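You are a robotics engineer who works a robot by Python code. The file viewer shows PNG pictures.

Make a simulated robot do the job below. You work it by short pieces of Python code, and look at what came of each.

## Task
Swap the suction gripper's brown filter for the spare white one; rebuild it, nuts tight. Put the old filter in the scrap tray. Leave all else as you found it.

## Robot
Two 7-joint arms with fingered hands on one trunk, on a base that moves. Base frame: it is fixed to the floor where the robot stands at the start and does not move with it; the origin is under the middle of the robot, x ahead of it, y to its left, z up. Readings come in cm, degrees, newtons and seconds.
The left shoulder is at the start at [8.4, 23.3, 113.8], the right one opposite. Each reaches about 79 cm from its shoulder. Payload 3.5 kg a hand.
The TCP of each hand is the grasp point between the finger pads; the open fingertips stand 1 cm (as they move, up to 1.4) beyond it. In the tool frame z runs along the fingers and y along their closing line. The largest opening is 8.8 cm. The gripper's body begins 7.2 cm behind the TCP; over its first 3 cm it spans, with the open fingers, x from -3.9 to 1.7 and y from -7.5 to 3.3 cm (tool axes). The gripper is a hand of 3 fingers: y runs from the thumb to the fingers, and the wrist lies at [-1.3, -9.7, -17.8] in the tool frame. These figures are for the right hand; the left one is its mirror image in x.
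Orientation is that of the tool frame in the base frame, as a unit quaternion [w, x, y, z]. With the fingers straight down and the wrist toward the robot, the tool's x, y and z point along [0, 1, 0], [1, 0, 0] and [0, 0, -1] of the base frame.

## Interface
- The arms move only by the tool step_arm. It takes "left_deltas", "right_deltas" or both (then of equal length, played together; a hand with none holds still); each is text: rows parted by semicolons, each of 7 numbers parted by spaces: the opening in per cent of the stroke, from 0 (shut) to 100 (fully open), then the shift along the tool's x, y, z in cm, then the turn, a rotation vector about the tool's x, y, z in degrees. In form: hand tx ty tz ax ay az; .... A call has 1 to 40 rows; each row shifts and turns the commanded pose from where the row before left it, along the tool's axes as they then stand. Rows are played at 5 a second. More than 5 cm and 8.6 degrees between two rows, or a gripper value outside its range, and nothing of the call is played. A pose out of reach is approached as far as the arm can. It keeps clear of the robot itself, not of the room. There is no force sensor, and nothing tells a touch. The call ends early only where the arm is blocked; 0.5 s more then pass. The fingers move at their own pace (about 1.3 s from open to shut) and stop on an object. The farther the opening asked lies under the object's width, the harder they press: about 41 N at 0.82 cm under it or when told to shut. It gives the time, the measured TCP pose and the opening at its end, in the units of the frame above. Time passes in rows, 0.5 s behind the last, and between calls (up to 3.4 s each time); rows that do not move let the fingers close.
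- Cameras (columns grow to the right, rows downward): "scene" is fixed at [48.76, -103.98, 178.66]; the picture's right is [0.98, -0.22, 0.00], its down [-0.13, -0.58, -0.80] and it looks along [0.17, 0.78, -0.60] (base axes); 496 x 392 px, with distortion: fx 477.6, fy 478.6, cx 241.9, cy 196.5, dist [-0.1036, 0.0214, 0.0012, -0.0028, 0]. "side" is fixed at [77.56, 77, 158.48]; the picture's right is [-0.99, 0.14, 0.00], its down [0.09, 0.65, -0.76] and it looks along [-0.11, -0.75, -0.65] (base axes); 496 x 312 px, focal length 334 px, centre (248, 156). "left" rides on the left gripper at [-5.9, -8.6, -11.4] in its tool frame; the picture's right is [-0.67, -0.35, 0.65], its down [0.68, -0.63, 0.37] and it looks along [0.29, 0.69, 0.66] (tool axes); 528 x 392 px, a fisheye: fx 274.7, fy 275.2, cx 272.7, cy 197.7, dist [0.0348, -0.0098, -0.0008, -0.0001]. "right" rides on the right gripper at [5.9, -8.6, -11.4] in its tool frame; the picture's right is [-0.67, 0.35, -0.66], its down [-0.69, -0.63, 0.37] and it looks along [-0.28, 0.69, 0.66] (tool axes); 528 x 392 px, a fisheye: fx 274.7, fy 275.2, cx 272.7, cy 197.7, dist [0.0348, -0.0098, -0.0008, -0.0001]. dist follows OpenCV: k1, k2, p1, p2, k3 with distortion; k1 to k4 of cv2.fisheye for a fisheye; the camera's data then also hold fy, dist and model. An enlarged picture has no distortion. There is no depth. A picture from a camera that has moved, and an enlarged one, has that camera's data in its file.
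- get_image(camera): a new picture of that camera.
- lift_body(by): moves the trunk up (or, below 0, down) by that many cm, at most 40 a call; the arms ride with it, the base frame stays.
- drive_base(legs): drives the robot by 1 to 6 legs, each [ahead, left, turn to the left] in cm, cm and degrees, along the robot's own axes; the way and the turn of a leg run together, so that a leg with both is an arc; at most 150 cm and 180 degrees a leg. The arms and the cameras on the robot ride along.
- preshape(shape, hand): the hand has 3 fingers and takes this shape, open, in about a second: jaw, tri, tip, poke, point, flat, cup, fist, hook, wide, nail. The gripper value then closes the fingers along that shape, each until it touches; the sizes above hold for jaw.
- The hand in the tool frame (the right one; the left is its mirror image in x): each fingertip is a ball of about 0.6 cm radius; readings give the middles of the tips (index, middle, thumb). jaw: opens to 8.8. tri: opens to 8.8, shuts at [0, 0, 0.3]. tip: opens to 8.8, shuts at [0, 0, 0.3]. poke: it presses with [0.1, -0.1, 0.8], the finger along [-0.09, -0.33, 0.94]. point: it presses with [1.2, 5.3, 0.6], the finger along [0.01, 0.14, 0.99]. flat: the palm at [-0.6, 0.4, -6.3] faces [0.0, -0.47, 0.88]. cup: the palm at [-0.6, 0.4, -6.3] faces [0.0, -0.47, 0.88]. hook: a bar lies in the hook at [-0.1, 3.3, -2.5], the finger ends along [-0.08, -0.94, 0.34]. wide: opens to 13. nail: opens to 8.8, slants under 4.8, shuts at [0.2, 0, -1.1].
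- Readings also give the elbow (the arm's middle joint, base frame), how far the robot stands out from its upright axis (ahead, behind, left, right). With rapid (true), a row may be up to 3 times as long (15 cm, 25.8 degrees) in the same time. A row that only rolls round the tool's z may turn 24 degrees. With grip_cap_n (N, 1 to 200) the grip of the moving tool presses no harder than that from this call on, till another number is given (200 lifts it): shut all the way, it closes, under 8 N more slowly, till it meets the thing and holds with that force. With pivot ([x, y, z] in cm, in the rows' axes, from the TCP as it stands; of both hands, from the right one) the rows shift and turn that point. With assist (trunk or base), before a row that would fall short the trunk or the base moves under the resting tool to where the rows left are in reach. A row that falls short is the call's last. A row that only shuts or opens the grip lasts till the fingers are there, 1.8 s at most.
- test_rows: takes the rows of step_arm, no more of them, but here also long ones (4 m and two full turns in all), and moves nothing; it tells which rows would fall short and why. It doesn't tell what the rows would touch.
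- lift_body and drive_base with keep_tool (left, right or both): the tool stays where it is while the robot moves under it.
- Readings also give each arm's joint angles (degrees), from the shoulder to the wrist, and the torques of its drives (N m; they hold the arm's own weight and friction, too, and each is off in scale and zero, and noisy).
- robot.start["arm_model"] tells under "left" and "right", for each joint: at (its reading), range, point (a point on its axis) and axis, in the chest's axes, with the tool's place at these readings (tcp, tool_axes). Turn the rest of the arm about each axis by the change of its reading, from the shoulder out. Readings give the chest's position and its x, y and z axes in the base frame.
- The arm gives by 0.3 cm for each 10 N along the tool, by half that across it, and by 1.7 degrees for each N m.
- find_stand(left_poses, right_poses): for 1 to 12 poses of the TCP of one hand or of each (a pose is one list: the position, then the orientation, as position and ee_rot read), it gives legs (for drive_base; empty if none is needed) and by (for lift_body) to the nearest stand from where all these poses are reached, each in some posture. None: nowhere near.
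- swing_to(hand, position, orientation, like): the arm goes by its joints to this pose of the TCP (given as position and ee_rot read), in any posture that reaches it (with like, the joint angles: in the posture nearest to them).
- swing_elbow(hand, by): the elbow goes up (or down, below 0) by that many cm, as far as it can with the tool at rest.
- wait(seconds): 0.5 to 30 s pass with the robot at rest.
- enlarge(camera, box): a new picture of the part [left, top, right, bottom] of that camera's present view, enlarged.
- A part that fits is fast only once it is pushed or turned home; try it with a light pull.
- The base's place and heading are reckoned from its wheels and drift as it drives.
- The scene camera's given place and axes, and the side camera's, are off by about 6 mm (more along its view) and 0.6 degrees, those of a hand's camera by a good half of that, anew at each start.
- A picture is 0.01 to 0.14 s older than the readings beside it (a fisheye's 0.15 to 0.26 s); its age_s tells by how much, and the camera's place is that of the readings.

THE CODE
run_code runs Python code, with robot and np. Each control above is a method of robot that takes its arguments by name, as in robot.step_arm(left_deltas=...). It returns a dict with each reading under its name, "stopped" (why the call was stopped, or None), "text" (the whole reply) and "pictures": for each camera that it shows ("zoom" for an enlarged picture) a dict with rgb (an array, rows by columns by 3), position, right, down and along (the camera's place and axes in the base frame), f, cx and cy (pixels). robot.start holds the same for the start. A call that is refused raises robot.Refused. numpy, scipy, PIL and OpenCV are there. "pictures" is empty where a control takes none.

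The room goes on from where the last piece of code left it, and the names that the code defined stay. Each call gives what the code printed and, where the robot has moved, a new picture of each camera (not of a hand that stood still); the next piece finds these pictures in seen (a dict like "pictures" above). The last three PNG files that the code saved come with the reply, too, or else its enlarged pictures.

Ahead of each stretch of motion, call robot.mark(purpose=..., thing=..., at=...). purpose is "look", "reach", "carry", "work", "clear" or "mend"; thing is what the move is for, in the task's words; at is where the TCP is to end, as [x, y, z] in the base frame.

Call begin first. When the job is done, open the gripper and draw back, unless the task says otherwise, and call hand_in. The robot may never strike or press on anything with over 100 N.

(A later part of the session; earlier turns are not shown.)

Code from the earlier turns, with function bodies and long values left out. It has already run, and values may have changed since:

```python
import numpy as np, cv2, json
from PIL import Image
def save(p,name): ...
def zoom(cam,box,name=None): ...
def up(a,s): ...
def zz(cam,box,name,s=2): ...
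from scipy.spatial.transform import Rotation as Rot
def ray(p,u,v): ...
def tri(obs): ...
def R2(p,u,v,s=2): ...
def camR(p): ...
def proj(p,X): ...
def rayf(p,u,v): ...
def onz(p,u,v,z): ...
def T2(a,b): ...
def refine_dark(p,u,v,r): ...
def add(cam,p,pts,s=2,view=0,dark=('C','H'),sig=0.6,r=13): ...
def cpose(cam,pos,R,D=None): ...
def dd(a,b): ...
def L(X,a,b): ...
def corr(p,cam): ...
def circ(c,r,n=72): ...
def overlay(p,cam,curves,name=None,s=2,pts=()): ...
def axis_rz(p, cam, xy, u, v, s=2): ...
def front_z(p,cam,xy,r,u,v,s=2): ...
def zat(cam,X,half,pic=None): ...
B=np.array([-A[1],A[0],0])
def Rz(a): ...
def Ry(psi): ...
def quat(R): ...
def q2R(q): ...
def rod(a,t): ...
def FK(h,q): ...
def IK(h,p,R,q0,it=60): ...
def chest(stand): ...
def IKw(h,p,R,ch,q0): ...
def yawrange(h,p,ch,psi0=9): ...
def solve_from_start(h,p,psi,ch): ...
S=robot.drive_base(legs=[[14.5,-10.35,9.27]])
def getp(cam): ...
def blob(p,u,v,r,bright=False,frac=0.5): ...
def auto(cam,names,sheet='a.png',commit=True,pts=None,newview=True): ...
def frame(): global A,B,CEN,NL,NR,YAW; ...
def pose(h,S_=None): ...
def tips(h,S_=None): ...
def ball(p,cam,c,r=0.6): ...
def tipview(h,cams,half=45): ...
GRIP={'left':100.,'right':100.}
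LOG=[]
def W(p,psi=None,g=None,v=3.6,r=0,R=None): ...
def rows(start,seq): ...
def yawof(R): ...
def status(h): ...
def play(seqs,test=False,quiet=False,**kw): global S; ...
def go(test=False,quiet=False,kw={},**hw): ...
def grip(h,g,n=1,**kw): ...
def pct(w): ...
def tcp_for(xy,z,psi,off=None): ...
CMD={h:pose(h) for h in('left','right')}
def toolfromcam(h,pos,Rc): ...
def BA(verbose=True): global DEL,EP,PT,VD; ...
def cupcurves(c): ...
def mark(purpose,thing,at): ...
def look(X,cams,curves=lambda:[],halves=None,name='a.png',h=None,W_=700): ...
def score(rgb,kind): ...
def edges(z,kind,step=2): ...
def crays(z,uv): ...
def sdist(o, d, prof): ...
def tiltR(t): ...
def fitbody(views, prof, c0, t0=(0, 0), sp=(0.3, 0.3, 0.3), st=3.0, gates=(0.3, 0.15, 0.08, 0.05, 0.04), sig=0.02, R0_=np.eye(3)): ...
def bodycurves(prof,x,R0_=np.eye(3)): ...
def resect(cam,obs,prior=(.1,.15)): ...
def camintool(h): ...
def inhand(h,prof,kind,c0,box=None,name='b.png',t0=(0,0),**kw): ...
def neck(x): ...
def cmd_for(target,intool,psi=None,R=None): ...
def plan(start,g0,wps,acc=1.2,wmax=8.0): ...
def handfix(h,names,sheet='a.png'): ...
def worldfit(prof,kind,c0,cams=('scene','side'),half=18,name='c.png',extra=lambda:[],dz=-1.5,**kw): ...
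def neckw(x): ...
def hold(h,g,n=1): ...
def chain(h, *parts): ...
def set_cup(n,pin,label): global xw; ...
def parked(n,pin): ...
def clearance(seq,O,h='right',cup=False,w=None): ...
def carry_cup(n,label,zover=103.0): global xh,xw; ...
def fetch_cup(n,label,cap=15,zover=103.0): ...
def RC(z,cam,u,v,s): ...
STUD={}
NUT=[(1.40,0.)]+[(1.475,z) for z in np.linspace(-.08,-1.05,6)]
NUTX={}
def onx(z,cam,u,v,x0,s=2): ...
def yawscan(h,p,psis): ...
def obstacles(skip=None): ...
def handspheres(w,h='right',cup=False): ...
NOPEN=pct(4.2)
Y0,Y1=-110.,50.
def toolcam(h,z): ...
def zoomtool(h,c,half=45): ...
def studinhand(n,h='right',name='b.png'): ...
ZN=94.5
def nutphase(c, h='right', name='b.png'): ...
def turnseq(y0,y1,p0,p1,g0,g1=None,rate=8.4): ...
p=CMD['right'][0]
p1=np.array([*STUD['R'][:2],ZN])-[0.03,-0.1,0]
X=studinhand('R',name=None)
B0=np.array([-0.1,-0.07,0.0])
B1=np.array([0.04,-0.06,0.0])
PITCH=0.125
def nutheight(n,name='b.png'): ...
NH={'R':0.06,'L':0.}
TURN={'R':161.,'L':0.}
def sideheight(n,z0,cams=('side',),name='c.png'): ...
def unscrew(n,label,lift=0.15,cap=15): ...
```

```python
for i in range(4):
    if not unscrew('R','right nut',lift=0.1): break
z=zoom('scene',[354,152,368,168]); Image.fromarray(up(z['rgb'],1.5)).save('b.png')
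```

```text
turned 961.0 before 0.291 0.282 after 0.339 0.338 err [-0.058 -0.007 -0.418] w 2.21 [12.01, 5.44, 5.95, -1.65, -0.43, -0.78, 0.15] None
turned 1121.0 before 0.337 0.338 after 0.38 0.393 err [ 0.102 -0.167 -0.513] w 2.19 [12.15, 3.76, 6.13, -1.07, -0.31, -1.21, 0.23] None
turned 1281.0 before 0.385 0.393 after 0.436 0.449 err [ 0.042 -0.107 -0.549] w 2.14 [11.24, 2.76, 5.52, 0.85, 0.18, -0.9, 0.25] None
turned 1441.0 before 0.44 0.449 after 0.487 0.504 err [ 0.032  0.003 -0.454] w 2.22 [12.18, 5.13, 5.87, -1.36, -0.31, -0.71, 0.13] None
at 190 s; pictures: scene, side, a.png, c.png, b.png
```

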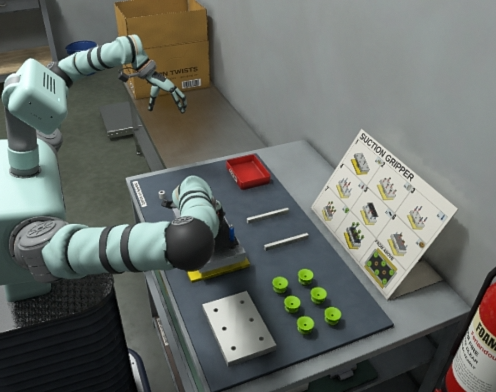

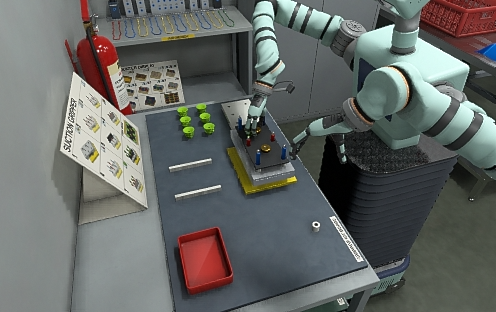

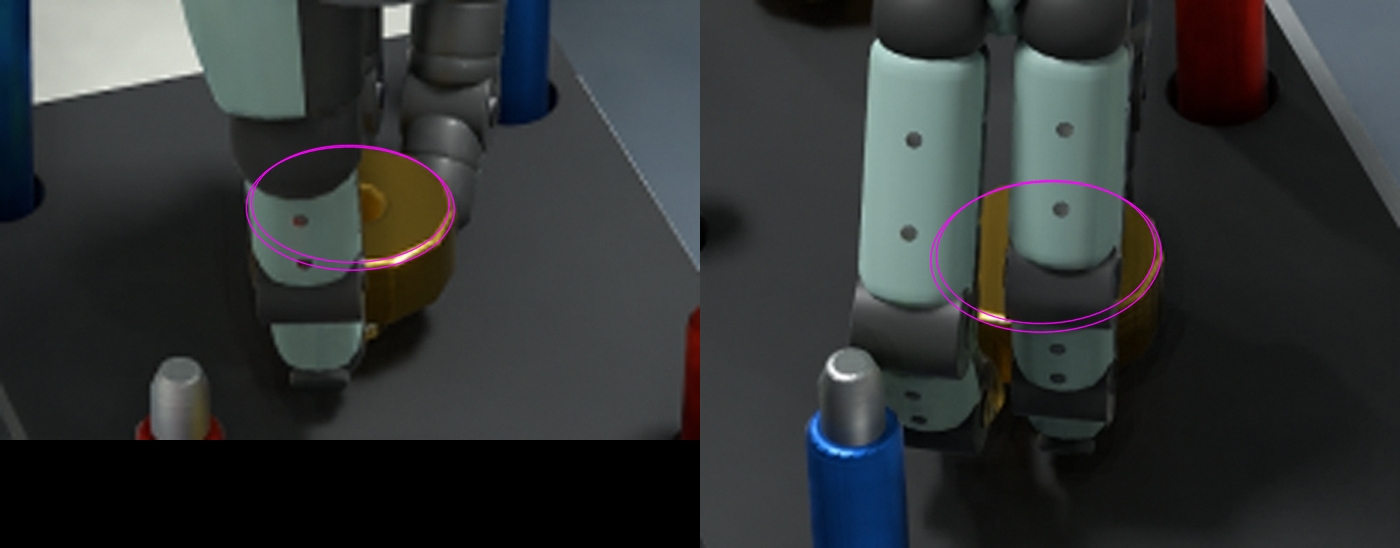

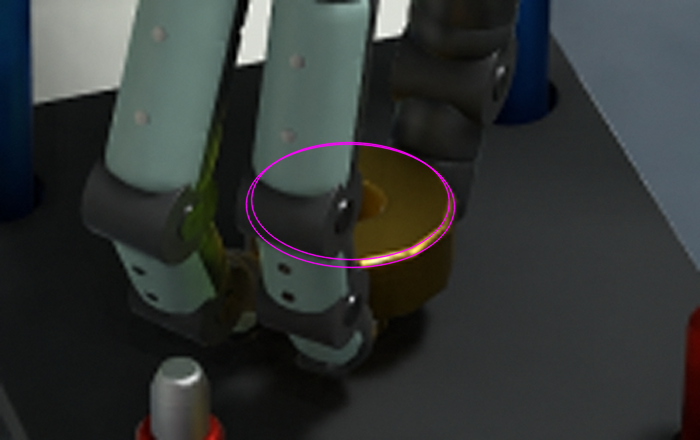

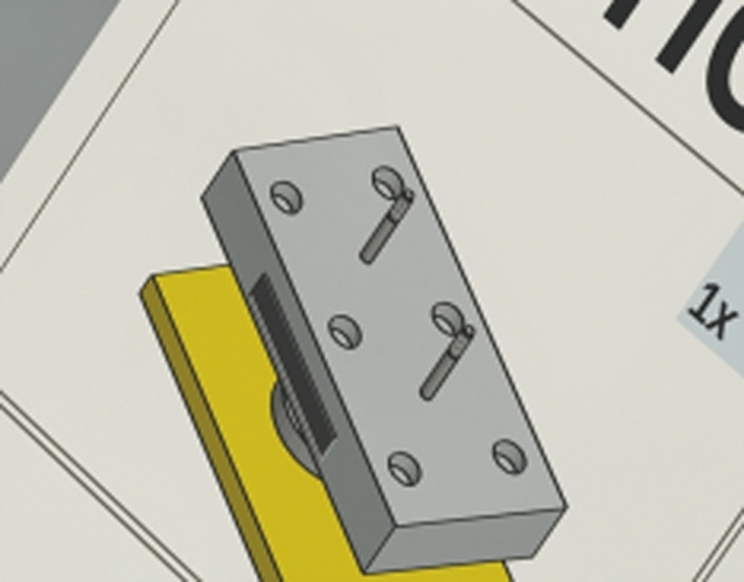

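```python
import re
def aim(h):
    t=robot.test_rows(**{h+'_deltas':'%.1f 0 0 0 0 0 0'%GRIP[h]})['text']; T_=np.array(json.loads(re.search(h+r' fingertips[^:]*: (\[\[.*?\]\])',t).group(1)))
    return (T_-np.array(S[h+'_fingertips'])@CMD[h][1].T).mean(0)
print('aim',aim('right'),'tracked',CMD['right'][0],'read',pose('right')[0])
print([l for l in S['text'].split('\n') if 'allow' in l or 'joint angles' in l or 'chest' in l])
for l in LOG[-18:]: print(l['time_s'],l['right_position'],round(yawof(q2R(l['right_ee_rot']))),l['chest position'],l['right_width'])
p=CMD['right'][0]
for ya,yb in((70,-140),(80,-170),(60,-125)):
    sq=turnseq(50,ya,p,p,NOPEN)+turnseq(ya,yb,p,p,NOPEN); print(ya,yb,end=' '); play({'right':sq},test=True)
```

```text
aim [62.66  -8.287 94.683] tracked [62.658 -8.363 95.104] read [62.69 -8.36 94.65]
['left_joint angles: [69.3, 96.4, -27.5, 115.4, 129.9, -88.6, 41.9]', 'right_joint angles: [108.5, 63.3, -97.6, 123.1, -127.6, 50.4, -136.8]', "right joints allow a turn about the tool's z of: [360.0, -20.0]", 'chest position: [17.65, -8.48, 112.34]', 'chest axes: [[0.9727, 0.1555, -0.172], [-0.1579, 0.9875, -0.0004], [0.1698, 0.0276, 0.9851]]']
89.7 [63.06, -8.42, 94.45] -65 [17.75, -8.33, 112.26] 1.58
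93.5 [62.57, -8.31, 94.49] 50 [17.57, -8.39, 112.18] 1.97
100.9 [62.98, -8.4, 94.33] -110 [17.71, -8.33, 112.09] 2.15
105.6 [62.61, -8.37, 94.51] 50 [17.68, -8.39, 112.35] 2.01
112.8 [62.67, -8.42, 94.48] -110 [17.64, -8.36, 112.29] 2.16
117.5 [62.77, -8.52, 94.47] 50 [17.89, -8.21, 112.08] 2.12
125.0 [62.85, -8.44, 94.54] -110 [17.84, -8.5, 111.96] 2.27
129.9 [62.73, -8.38, 94.55] 50 [17.79, -8.4, 111.85] 2.13
137.4 [62.87, -8.43, 94.33] -110 [17.82, -8.22, 112.02] 2.25
142.1 [62.51, -8.35, 94.62] 50 [17.75, -8.33, 111.99] 2.14
149.4 [62.9, -8.37, 94.38] -110 [17.66, -8.34, 112.31] 2.37
154.3 [62.6, -8.37, 94.52] 50 [17.79, -8.28, 111.96] 2.21
161.5 [62.87, -8.27, 94.42] -109 [17.66, -8.31, 112.22] 2.42
166.2 [62.76, -8.53, 94.48] 50 [17.85, -8.51, 112.06] 2.19
173.7 [62.87, -8.41, 94.51] -110 [17.65, -8.3, 112.05] 2.44
178.4 [62.7, -8.47, 94.5] 50 [17.68, -8.52, 112.17] 2.14
185.6 [62.82, -8.51, 94.53] -110 [17.67, -8.38, 112.09] 2.33
190.5 [62.69, -8.36, 94.65] 50 [17.65, -8.48, 112.34] 2.22
70 -140 32 rows: every row is in reach
right fingertips at the last pose, as now bent (base frame): [[61.8, -9.8, 94.4], [60.8, -8.6, 94.4], [64.1, -7.1, 94.5]]
80 -170 38 rows: every row is in reach
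right fingertips at the last pose, as now bent (base frame): [[61.2, -9.2, 94.4], [60.9, -7.6, 94.4], [64.5, -8.0, 94.5]]
60 -125 29 rows: every row is in reach
right fingertips at the last pose, as now bent (base frame): [[62.2, -10.0, 94.4], [60.9, -9.1, 94.4], [63.8, -6.8, 94.5]]
at 190 s; pictures: scene, side
```

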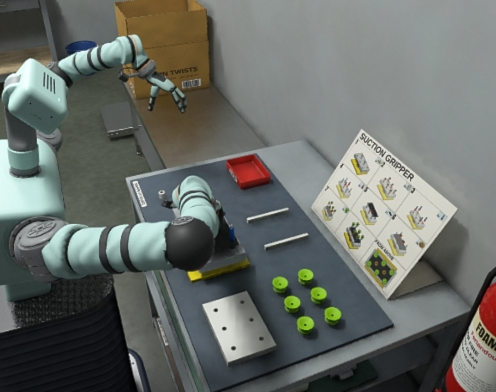

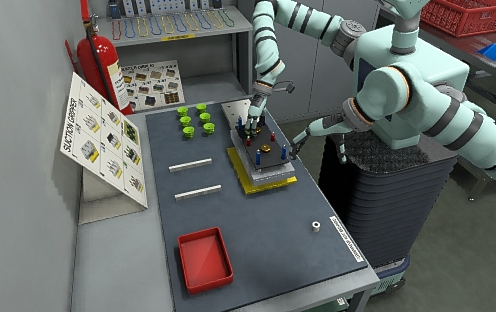

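```python
def sync(h,k=1.):
    a=0.7*aim(h)+0.3*pose(h)[0]; CMD[h]=(CMD[h][0]+k*(a-CMD[h][0]),CMD[h][1])
def turnseq(y0,y1,p0,p1,g0,rate=11.5,pm=None):
    tot=abs(y1-y0); ramp=[3.5,8.]; n=int(np.ceil((tot-2*sum(ramp))/rate)); st=np.array(ramp+[(tot-2*sum(ramp))/n]*n+ramp[::-1]); s=np.cumsum(st)/tot
    pm=(p0+p1)/2 if pm is None else pm; P=[(p0+pm)/2]+[pm]*(n+1)+[(pm+p1)/2,p1]
    return [(q,Ry(y0+(y1-y0)*f),g0) for q,f in zip(P,s)]
def rows(start,seq):
    p,R=start; out=[]
    for p2,R2_,g in seq:
        t=R.T@(p2-p); a=np.degrees(Rot.from_matrix(R.T@R2_).as_rotvec()); out.append('%.1f %.4f %.4f %.4f %.4f %.4f %.4f'%(g,*t,*a)); p,R=p2,R2_
    return '; '.join(out).replace('-0.0000','0').replace(' 0.0000',' 0')
Y0,Y1=-135.,60.
def unscrew(n,label,lift=0.15,cap=15):
    sync('right'); c=np.array([*STUD[n][:2],ZN+NH[n]]); p=CMD['right'][0]; mark('work','unscrew '+label,c); d=PITCH*(Y1-Y0)/360
    play({'right':hold('right',NOPEN)+turnseq(round(yawof(CMD['right'][1]),3),Y0,p,c-B0,NOPEN,pm=c-(B0+B1)/2)+[(c-B0,Ry(Y0),0.)]},quiet=True,grip_cap_n=cap)
    h0=sideheight(n,NH[n],cams=('side','scene'),name='a.png'); e0=pose('right')[0]-CMD['right'][0]; q0=S['right_joint angles']
    play({'right':turnseq(Y0,Y1,c-B0,c-B1+[0,0,d+lift],0.,pm=c-(B0+B1)/2+[0,0,lift+d/2])},quiet=True); n0=NH[n]; NH[n]+=d; TURN[n]+=Y1-Y0
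    h1=sideheight(n,NH[n]); print('t',S['time_s'],'turned',TURN[n],'before',h0,round(n0,3),'after',h1,round(NH[n],3),'err',e0,pose('right')[0]-CMD['right'][0],'w',S['right_width'],q0,S['stopped'])
    ok=abs(h1-NH[n]+0.01)<0.045 and not S['stopped']
    if ok: NH[n]=0.5*(NH[n]+h1+0.005)
    return ok
NH['R']=0.495
for i in range(2):
    if not unscrew('R','right nut'): break
```

```text
t 202.3 turned 1636.0 before 0.487 0.495 after 0.673 0.563 err [-0.048 -0.127  0.055] [ 0.062 -0.037 -0.013] w 2.11 [108.1, 29.6, -91.2, 72.5, -116.0, 145.3, -30.3] None
at 202 s; pictures: scene, right, side, a.png, c.png
```

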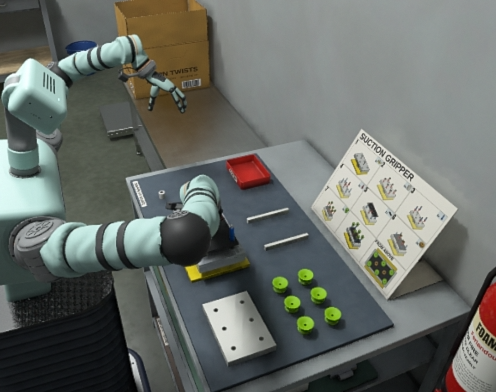

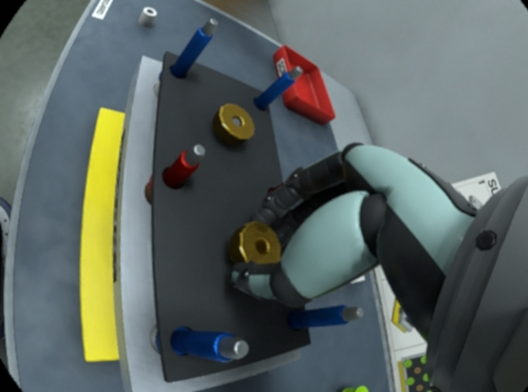

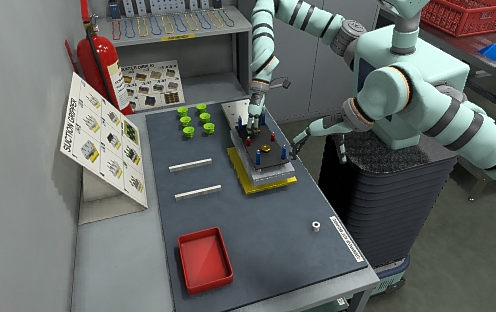

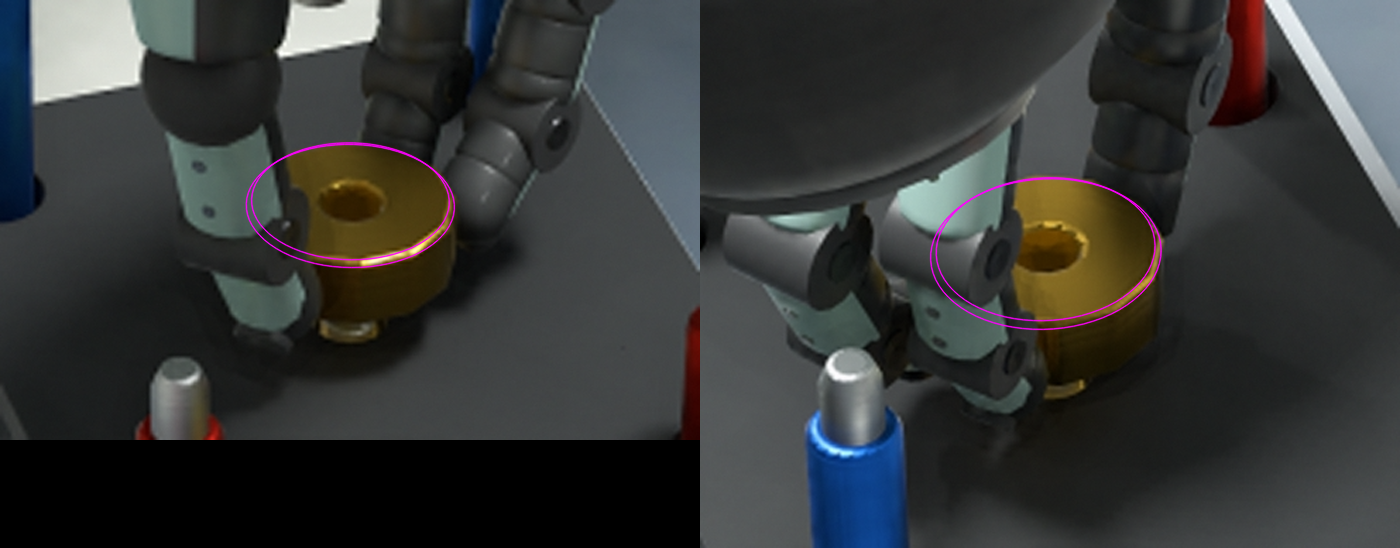

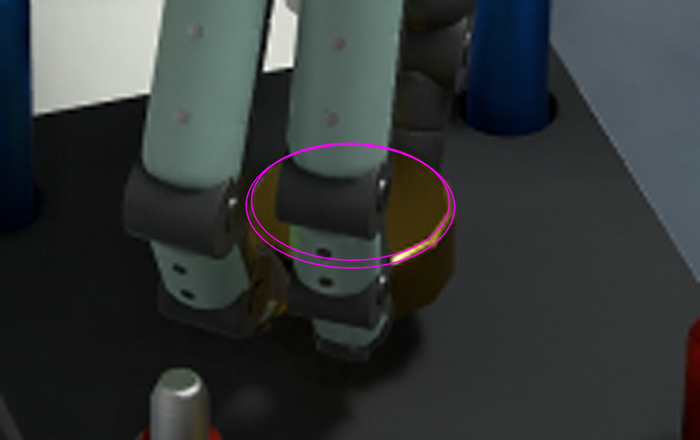

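```python
sync('right'); p=CMD['right'][0]; print(p)
HC=np.mean([PT[k] for k in('Hn1','Hn2','Hn3','Hf1','Hf2','Hf3')],0); ZH=HC[2]; print(HC)
NPARK={'R':HC-3*B,'L':HC+3*B}; NY=15.
def parknut(n,label,nutop):
    p=CMD['right'][0]; below=p[2]-(nutop-1.65); tg=NPARK[n]+[0,0,below+0.03]-[0.02,-0.2,0]; top=np.array([p[0],p[1],101.]); u=(tg-top)*[1,1,0]; D=np.linalg.norm(u); u/=D
    for lev in np.arange(5,D-4,1.):
        seq=plan(CMD['right'],0,[W(p+[0,0,1.2],v=.4),W(top,r=(2.,2.5)),W(top+u*lev,35,r=(3,5)),W(tg+[0,0,5],NY,r=(6,2.5)),W(tg+[0,0,.8],v=1.6),W(tg,v=.4)]); c=clearance(seq[5:],obstacles(),w=2.7)
        if c[0]>1.2: break
    print('clearance',c,lev,'below',below); assert c[0]>.8
    mark('carry',label+' to the holder block',tg); play({'right':seq})
    x=nutphase(np.array([0,-.15,below-1.65]),name='b.png'); return x
x=parknut('R','right nut',94.7+.673)
z=zat('side',NPARK['R']+[0,0,1],16); Image.fromarray(up(z['rgb'],1.6)).save('a.png')
z=zat('side',STUD['R'],14); Image.fromarray(up(z['rgb'],1.6)).save('c.png')
```

```text
[62.701 -8.37  95.186]
[ 64.228 -33.497  85.131]
clearance (1.73, 'Cnr barb', 0, 11) 5.0 below 1.463000000000008
right t 206.9 p [ 64.57 -36.22  86.63] yaw 15.4 err [-0.121  0.038  0.006] [-0.15  0.55  0.44] w 2.07 tips [[0.64, 1.59, 0.27], [-0.96, 1.62, 0.3], [0.01, -1.77, 0.18]] 
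   q [94.4, 100.5, -111.9, 127.5, -146.6, 39.3, -121.5] tau [7.05, 4.14, 4.23, 0.44, -0.12, -0.07, 0.11] chest z 112.39 stopped None
nut in hand [ 0.164 -0.188] r 1.462 phase in hand 18.8, in the room 26.6 score 282
at 207 s; pictures: scene, right, side, b.png, a.png, c.png
```

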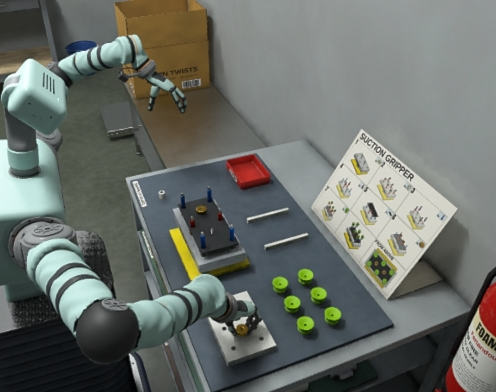

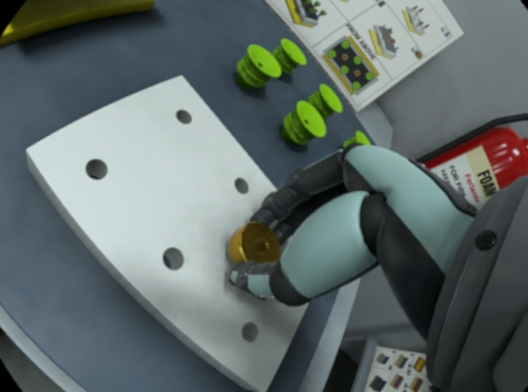

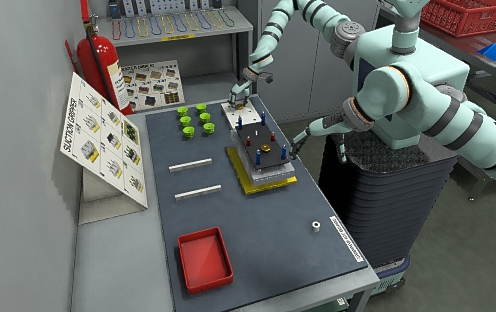

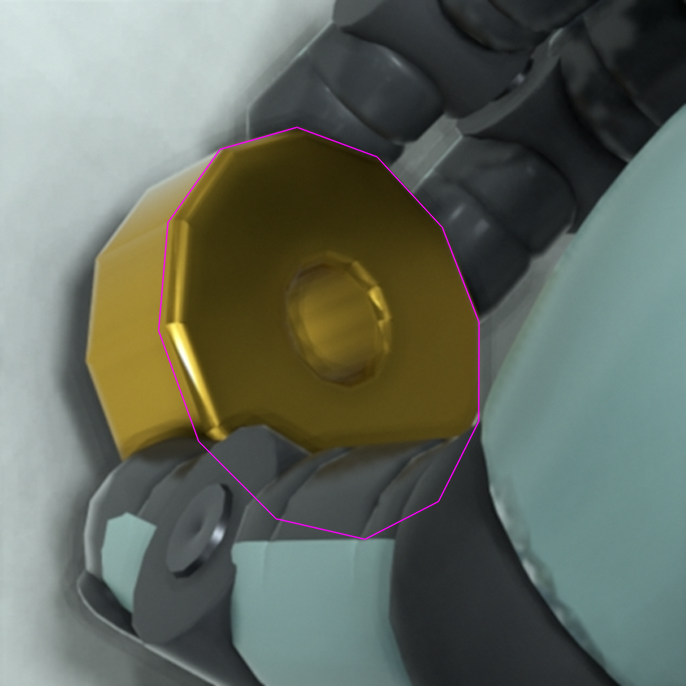

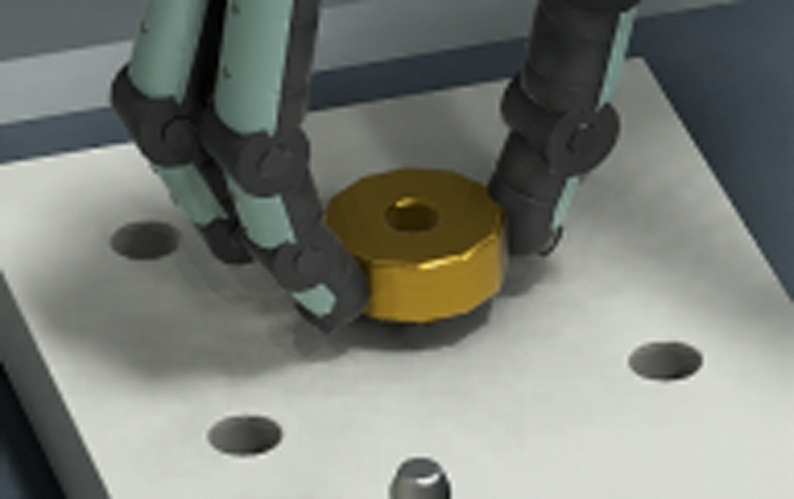

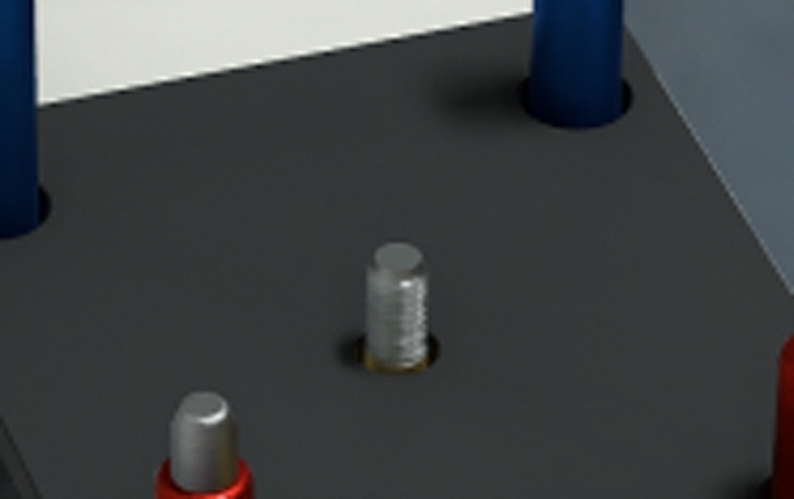

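```python
xr=worldfit(NUT,'brass',NPARK['R']+[0,0,1.68],dz=-.5,half=14,name=None); print('top over block',xr[2]-ZH)
assert 1.5<xr[2]-ZH<1.85
p=CMD['right'][0]; n='L'; tg=np.array([*STUD[n][:2],96.4])-B0; top=np.array([tg[0],tg[1],101.5]); u=(p-top)*[1,1,0]; D=np.linalg.norm(u); u/=D
for lev in np.arange(8,D-6,2.):
    seq=chain('right',NOPEN,[W(p+[0,0,5],r=(3,5)),W(top+u*lev,NY+(Y0-NY)*(1-lev/D),r=(6,4)),W(top,Y0,r=(3,2)),W(tg,v=1.5)]); c=clearance(seq[:-3],obstacles())
    if c[0]>1.3: break
print(c,lev,clearance(seq,obstacles()))
r=play({'right':seq},test=True)
if 'every row' in r['text']:
    mark('clear','parked right nut',p+[0,0,3]); play({'right':seq[:1]},quiet=True)
    mark('reach','left nut',tg); play({'right':seq[1:]})
    X=studinhand('L')
    NP={'R':worldfit(NUT,'brass',xr[:3],dz=-.5,half=14)}
```

```text
world [ 64.562 -36.264  86.802] [-0.3   2.46] [(196, 0.014, -0.016), (109, 0.011, -0.006)] sd [0.011 0.008 0.006] [0.34 0.7 ]
top over block 1.6705274278924094
(1.47, 'Cnr barb', 13, 2) 12.0 (1.37, 'Cfl stem', 26, 11)
27 rows: every row is in reach
right fingertips at the last pose, as now bent (base frame): [[60.6, -1.1, 96.1], [59.6, 0.0, 96.1], [62.6, 1.8, 96.2]]
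right t 214.0 p [61.18  0.71 96.5 ] yaw -134.8 err [-0.173  0.178  0.1  ] [0.13 0.32 0.23] w 4.11 tips [[0.46, 2.66, 0.34], [-0.9, 2.67, 0.31], [-0.02, -2.85, 0.31]] 
   q [117.9, 11.5, -102.8, 51.6, -100.4, 143.1, -34.5] tau [12.89, 8.91, 3.16, -3.16, 0.18, 0.44, 0.12] chest z 111.92 stopped None
stud in hand [ 0.372 -0.061  1.877] area 1.31 real-cmd [-0.406  0.15   0.05 ]
world [ 64.576 -36.162  86.602] [-1.24  0.99] [(225, 0.016, -0.007)] sd [0.039 0.159 0.22 ] [0.92 1.43]
at 214 s; pictures: scene, right, side, b.png, c.png
```

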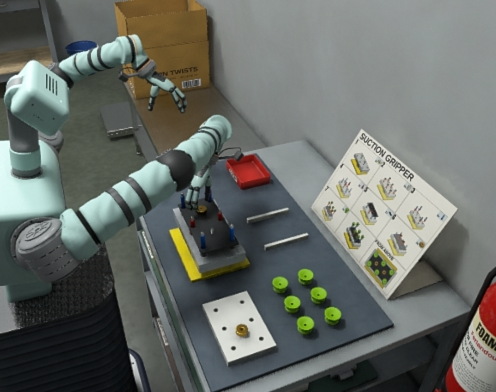

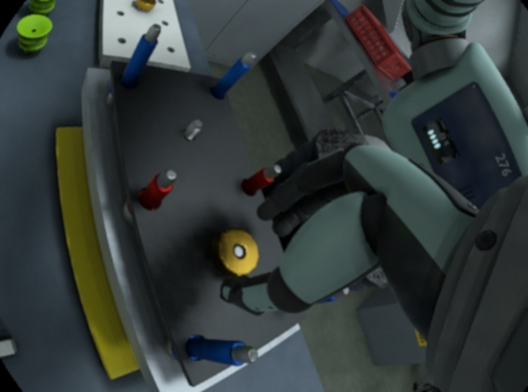

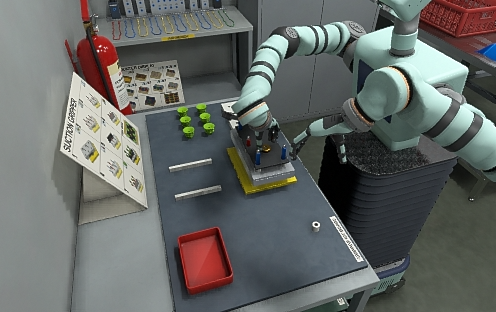

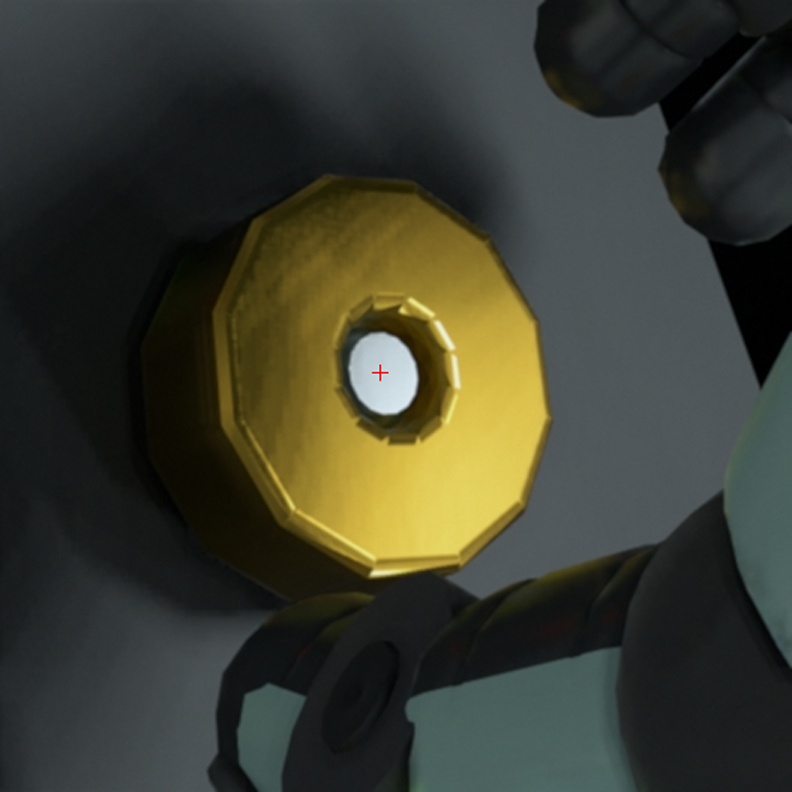

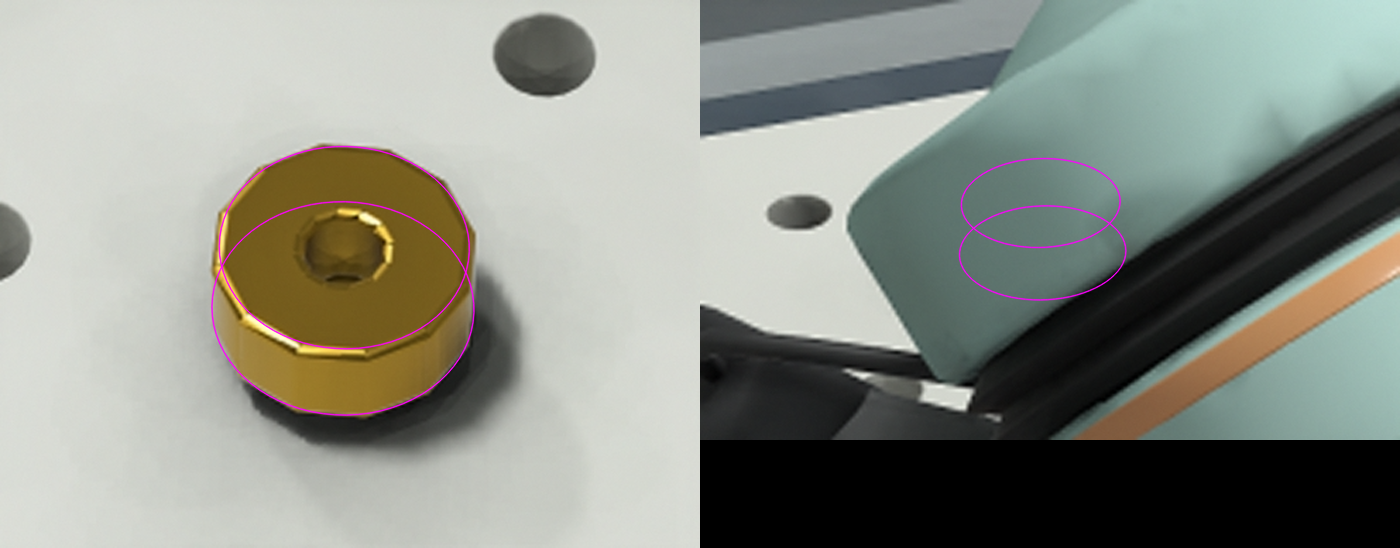

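```python
print('aim',aim('right'),CMD['right'][0]); sync('right')
p=CMD['right'][0]; tg=p+CMD['right'][1]@np.array([X[0]-0.03,X[1]+0.13,0]); tg[2]=ZN; B0R,B1R=B0.copy(),B1.copy()
B0=np.array([*STUD['L'][:2],ZN])-tg; print('B0',B0)
mark('reach','left nut',tg); play({'right':chain('right',[W(tg,v=.9)],0)},grip_cap_n=35)
X=studinhand('L',name=None); xph=nutphase(X-[0,0,.13],name='a.png'); PH0={'R':9.7,'L':(yawof(pose('right')[1])+90-xph[2])%30}
mark('work','unscrew left nut',tg); c=np.array([*STUD['L'][:2],ZN]); pm=c-(B0+B1)/2
play({'right':turnseq(Y0,Y0+40,tg,(tg+pm)/2,0.,rate=8)},quiet=True); nutphase(X-[0,0,.13],name=None)
play({'right':turnseq(Y0+40,Y1,(tg+pm)/2,c-B1+[0,0,.07],0.)},grip_cap_n=15)
TURN['L']=195.; NH['L']=0.068
X=studinhand('L',name=None); nutphase(X-[0,0,.2]); print(sideheight('L',NH['L']))
```

```text
aim [61.326  0.476 96.42 ] [61.353  0.532 96.4  ]
B0 [-0.221  0.207  0.   ]
right t 216.5 p [61.67  0.13 94.47] yaw -134.9 err [ 0.195 -0.126 -0.03 ] [0.24 0.27 0.08] w 1.9 tips [[0.52, 1.49, 0.27], [-0.93, 1.67, 0.35], [0.14, -1.62, 0.14]] 
   q [115.5, 11.5, -102.3, 52.0, -100.7, 140.4, -32.4] tau [13.76, 6.46, 4.43, -1.64, 1.3, 0.97, 0.06] chest z 112.0 stopped None
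stud in hand [-0.114 -0.19  -0.088] area 1.27 real-cmd [-0.276 -0.008 -0.015]
nut in hand [-0.145 -0.169] r 1.429 phase in hand 6.0, in the room 9.1 score 211
nut in hand [-0.146 -0.19 ] r 1.449 phase in hand 8.3, in the room 16.9 score 214
right t 222.0 p [60.88  0.68 94.67] yaw 60.1 err [-0.333  0.158  0.1  ] [0.06 0.22 0.09] w 2.13 tips [[0.62, 1.36, 0.26], [-0.93, 1.67, 0.35], [0.01, -1.84, 0.19]] 
   q [117.9, 47.1, -103.8, 113.3, -118.3, 40.4, -136.2] tau [12.01, 10.04, 3.18, -7.83, -1.48, 0.53, -0.09] chest z 111.94 stopped None
stud in hand [-0.232 -0.253  0.047] area 1.12 real-cmd [-0.035  0.275  0.05 ]
nut in hand [-0.261 -0.231] r 1.458 phase in hand 3.1, in the room 27.0 score 223
0.1
at 222 s; pictures: scene, right, side, a.png, b.png, c.png
```

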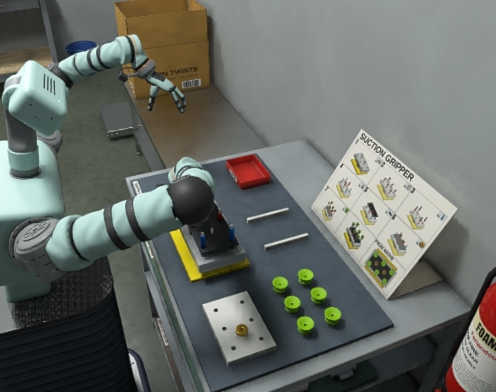

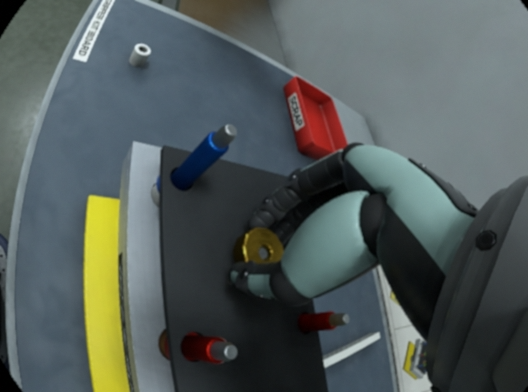

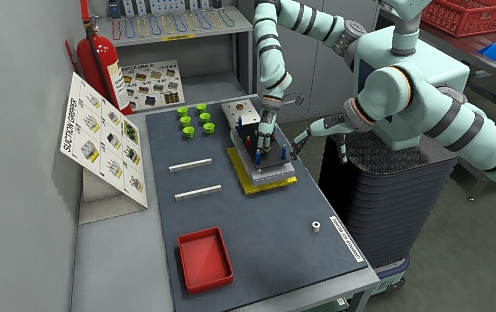

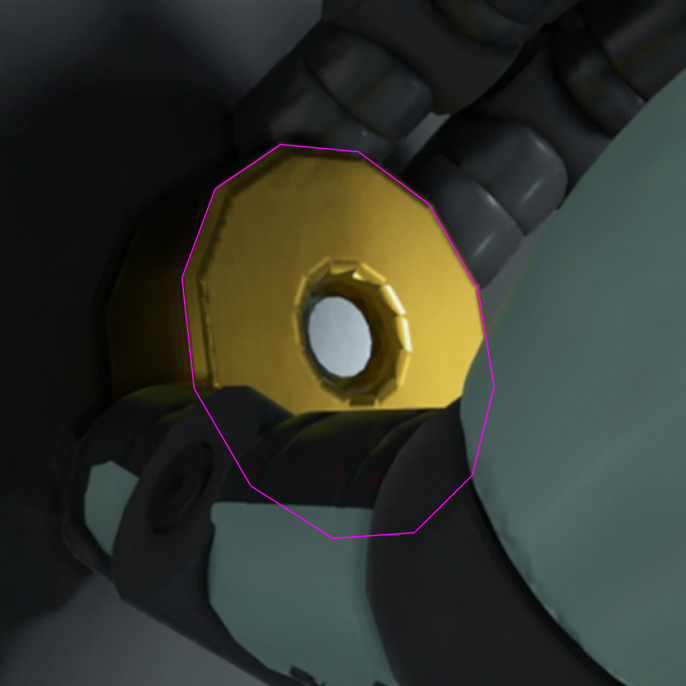

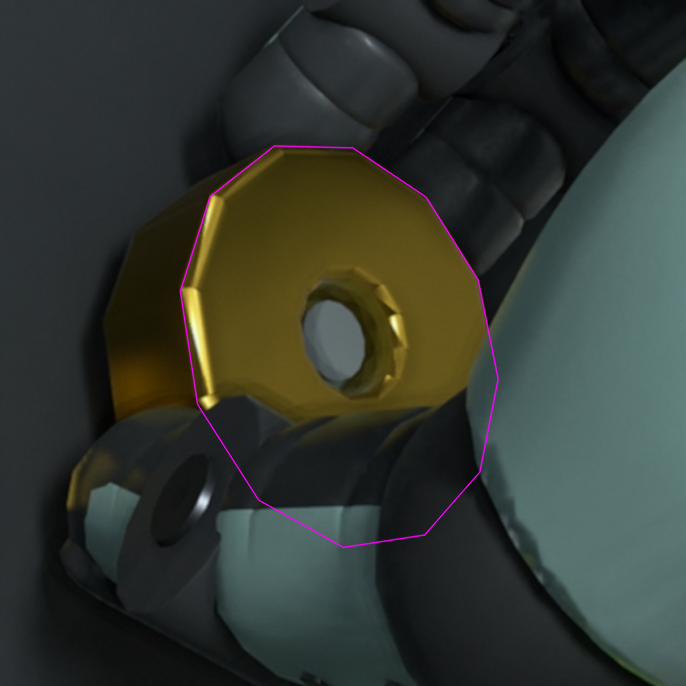

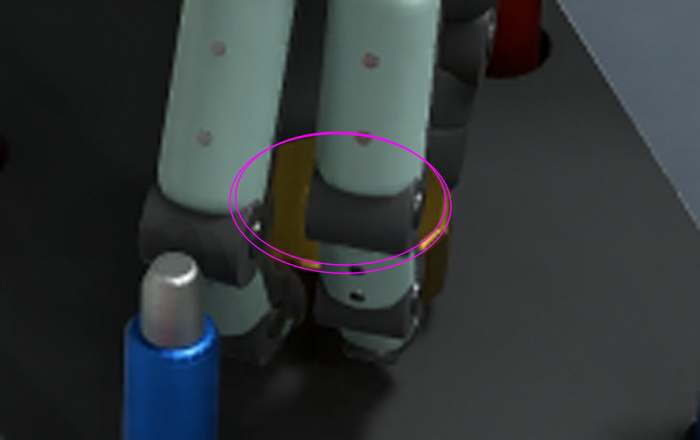

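```python
print('aim',aim('right'),CMD['right'][0])
B0=np.array([-0.12,0.05,0.]); B1=np.array([0.05,0.0,0.])
def unscrew(n,label,lift=0.15,cap=15):
    sync('right'); c=np.array([*STUD[n][:2],ZN+NH[n]]); p=CMD['right'][0]; mark('work','unscrew '+label,c); d=PITCH*(Y1-Y0)/360
    play({'right':hold('right',NOPEN)+turnseq(round(yawof(CMD['right'][1]),3),Y0,p,c-B0,NOPEN,pm=c-(B0+B1)/2)+[(c-B0,Ry(Y0),0.)]},quiet=True,grip_cap_n=cap)
    h0=sideheight(n,NH[n],cams=('side','scene'),name='a.png'); e0=pose('right')[0]-CMD['right'][0]; t0=S['right_joint torques']; a0=aim('right')-CMD['right'][0]
    play({'right':turnseq(Y0,Y1,c-B0,c-B1+[0,0,d+lift],0.,pm=c-(B0+B1)/2+[0,0,lift+d/2])},quiet=True); n0=NH[n]; NH[n]+=d; TURN[n]+=Y1-Y0
    h1=sideheight(n,NH[n]); print('t',S['time_s'],'turned',TURN[n],'before',h0,round(n0,3),'after',h1,round(NH[n],3),'err',e0,pose('right')[0]-CMD['right'][0],'aim',a0,aim('right')-CMD['right'][0],'\n   ',t0,S['right_joint torques'],S['stopped'])
    return abs(h1-NH[n]-0.01)<0.055 and not S['stopped']
for i in range(2):
    if not unscrew('L','left nut',lift=0.0): break
nutphase(np.array([0,-.15,-.2]))
```

```text
aim [61.282  0.506 94.6  ] [61.213  0.522 94.57 ]
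t 233.8 turned 390.0 before 0.059 0.068 after 0.134 0.136 err [0.177 0.048 0.072] [ 0.027  0.108 -0.126] aim [ 0.092 -0.087 -0.061] [ 0.109 -0.058 -0.026] 
    [14.0, 8.02, 3.39, -2.97, 0.12, 0.11, 0.13] [11.65, 5.73, 4.38, -3.56, -0.61, -0.06, 0.1] None
t 245.5 turned 585.0 before 0.129 0.136 after 0.202 0.203 err [-0.003  0.118  0.064] [-0.013 -0.112  0.017] aim [-0.    -0.07   0.038] [-0.029 -0.058 -0.   ] 
    [12.56, 9.28, 2.62, -2.44, -0.01, 0.56, 0.19] [12.02, 5.04, 5.15, -1.08, 0.09, -0.47, 0.18] None
nut in hand [ 0.19  -0.053] r 1.443 phase in hand 4.1, in the room 26.1 score 306
at 246 s; pictures: scene, right, side, a.png, c.png, b.png
```

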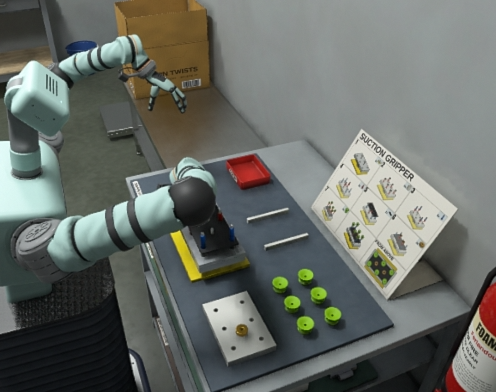

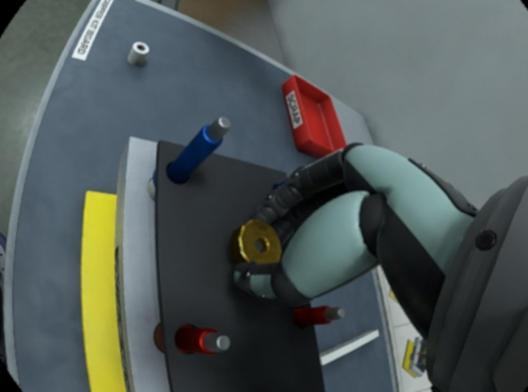

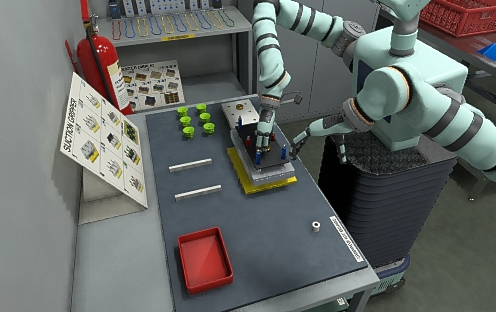

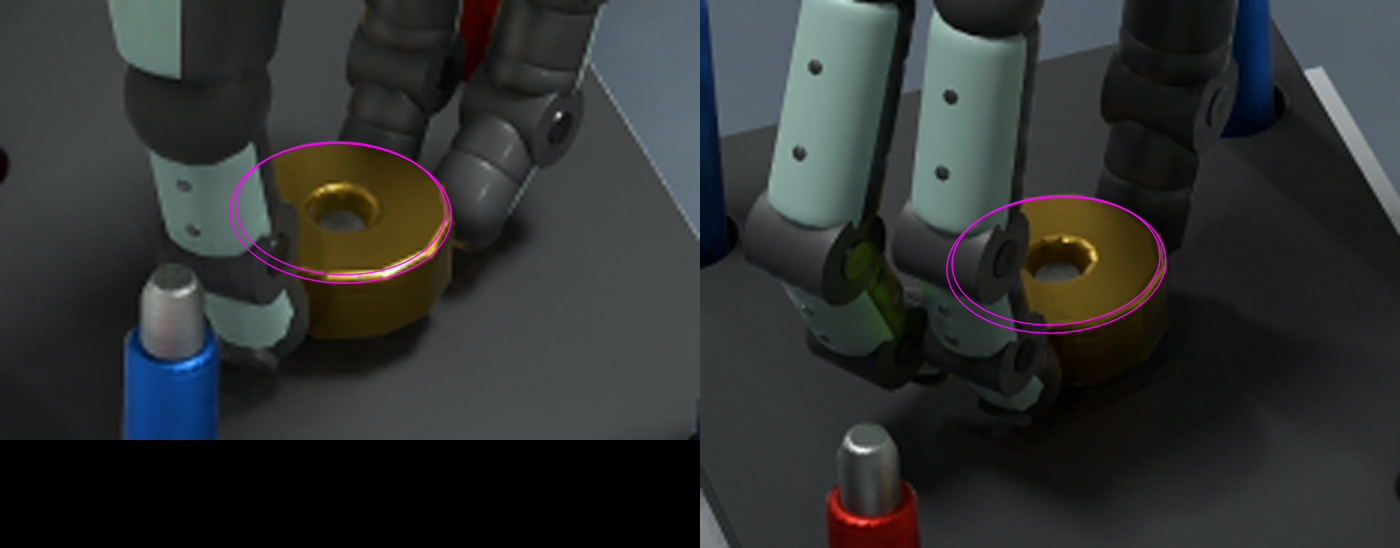

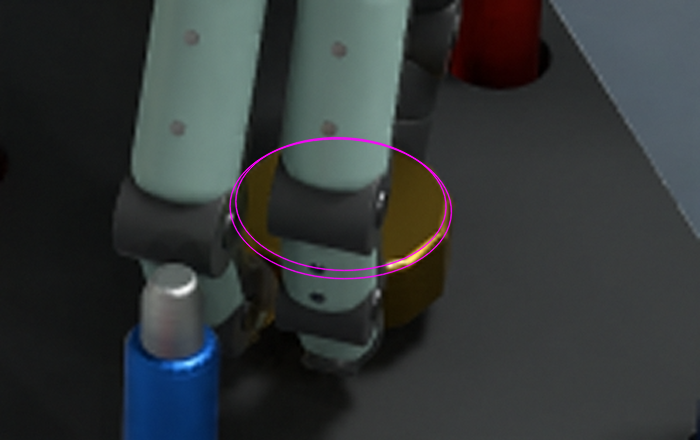

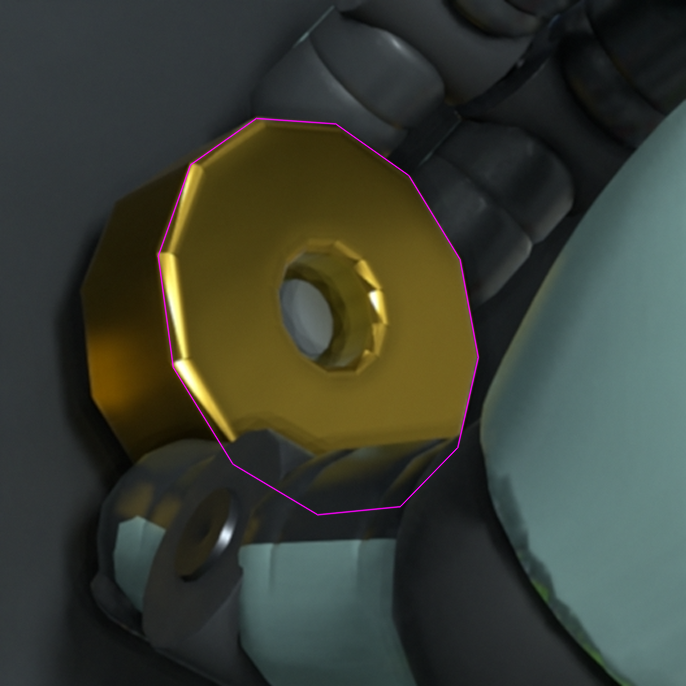

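```python
for i in range(7):
    if not unscrew('L','left nut',lift=0.0 if TURN['L']<1300 else 0.17): break
```

```text
t 256.8 turned 780.0 before 0.195 0.203 after 0.28 0.271 err [-0.013 -0.052  0.127] [-0.023  0.038  0.039] aim [ 0.036 -0.01   0.007] [0.001 0.04  0.012] 
    [13.86, 8.22, 3.41, -2.94, 0.32, 0.43, 0.1] [12.57, 5.71, 4.75, -2.94, -0.46, -0.21, 0.1] None
t 267.9 turned 975.0 before 0.261 0.271 after 0.34 0.339 err [-0.003 -0.012  0.039] [-0.023  0.088 -0.069] aim [ 0.048 -0.041  0.056] [0.02  0.007 0.088] 
    [13.85, 9.08, 3.33, -3.36, 0.1, 0.28, 0.1] [11.39, 4.4, 5.14, -0.58, 0.38, -0.45, 0.11] None
t 279.2 turned 1170.0 before 0.332 0.339 after 0.424 0.407 err [ 0.027 -0.172 -0.149] [-0.133 -0.012  0.013] aim [ 0.011 -0.032 -0.032] [ 0.052 -0.097  0.007] 
    [13.42, 8.58, 3.1, -3.43, 0.15, 0.38, 0.1] [11.12, 8.13, 3.53, -2.29, -0.08, 0.71, 0.0] None
t 290.1 turned 1365.0 before 0.398 0.407 after 0.484 0.474 err [ 0.067 -0.202 -0.027] [-0.203 -0.102  0.056] aim [ 0.048  0.039 -0.023] [0.017 0.068 0.032] 
    [13.61, 9.13, 3.39, -3.55, 0.12, 0.31, 0.13] [11.32, 6.04, 4.33, -3.3, -0.21, 0.16, 0.06] None
t 301.3 turned 1560.0 before 0.461 0.474 after 0.694 0.542 err [ 0.167 -0.152  0.086] [-0.043  0.038  0.118] aim [ 0.079  0.042 -0.008] [ 0.112  0.021 -0.022] 
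    [14.18, 7.33, 3.32, -4.09, 0.22, 0.25, 0.05] [11.81, 8.05, 3.35, -4.22, -0.59, 0.84, -0.01] None
at 301 s; pictures: scene, right, side, a.png, c.png
```

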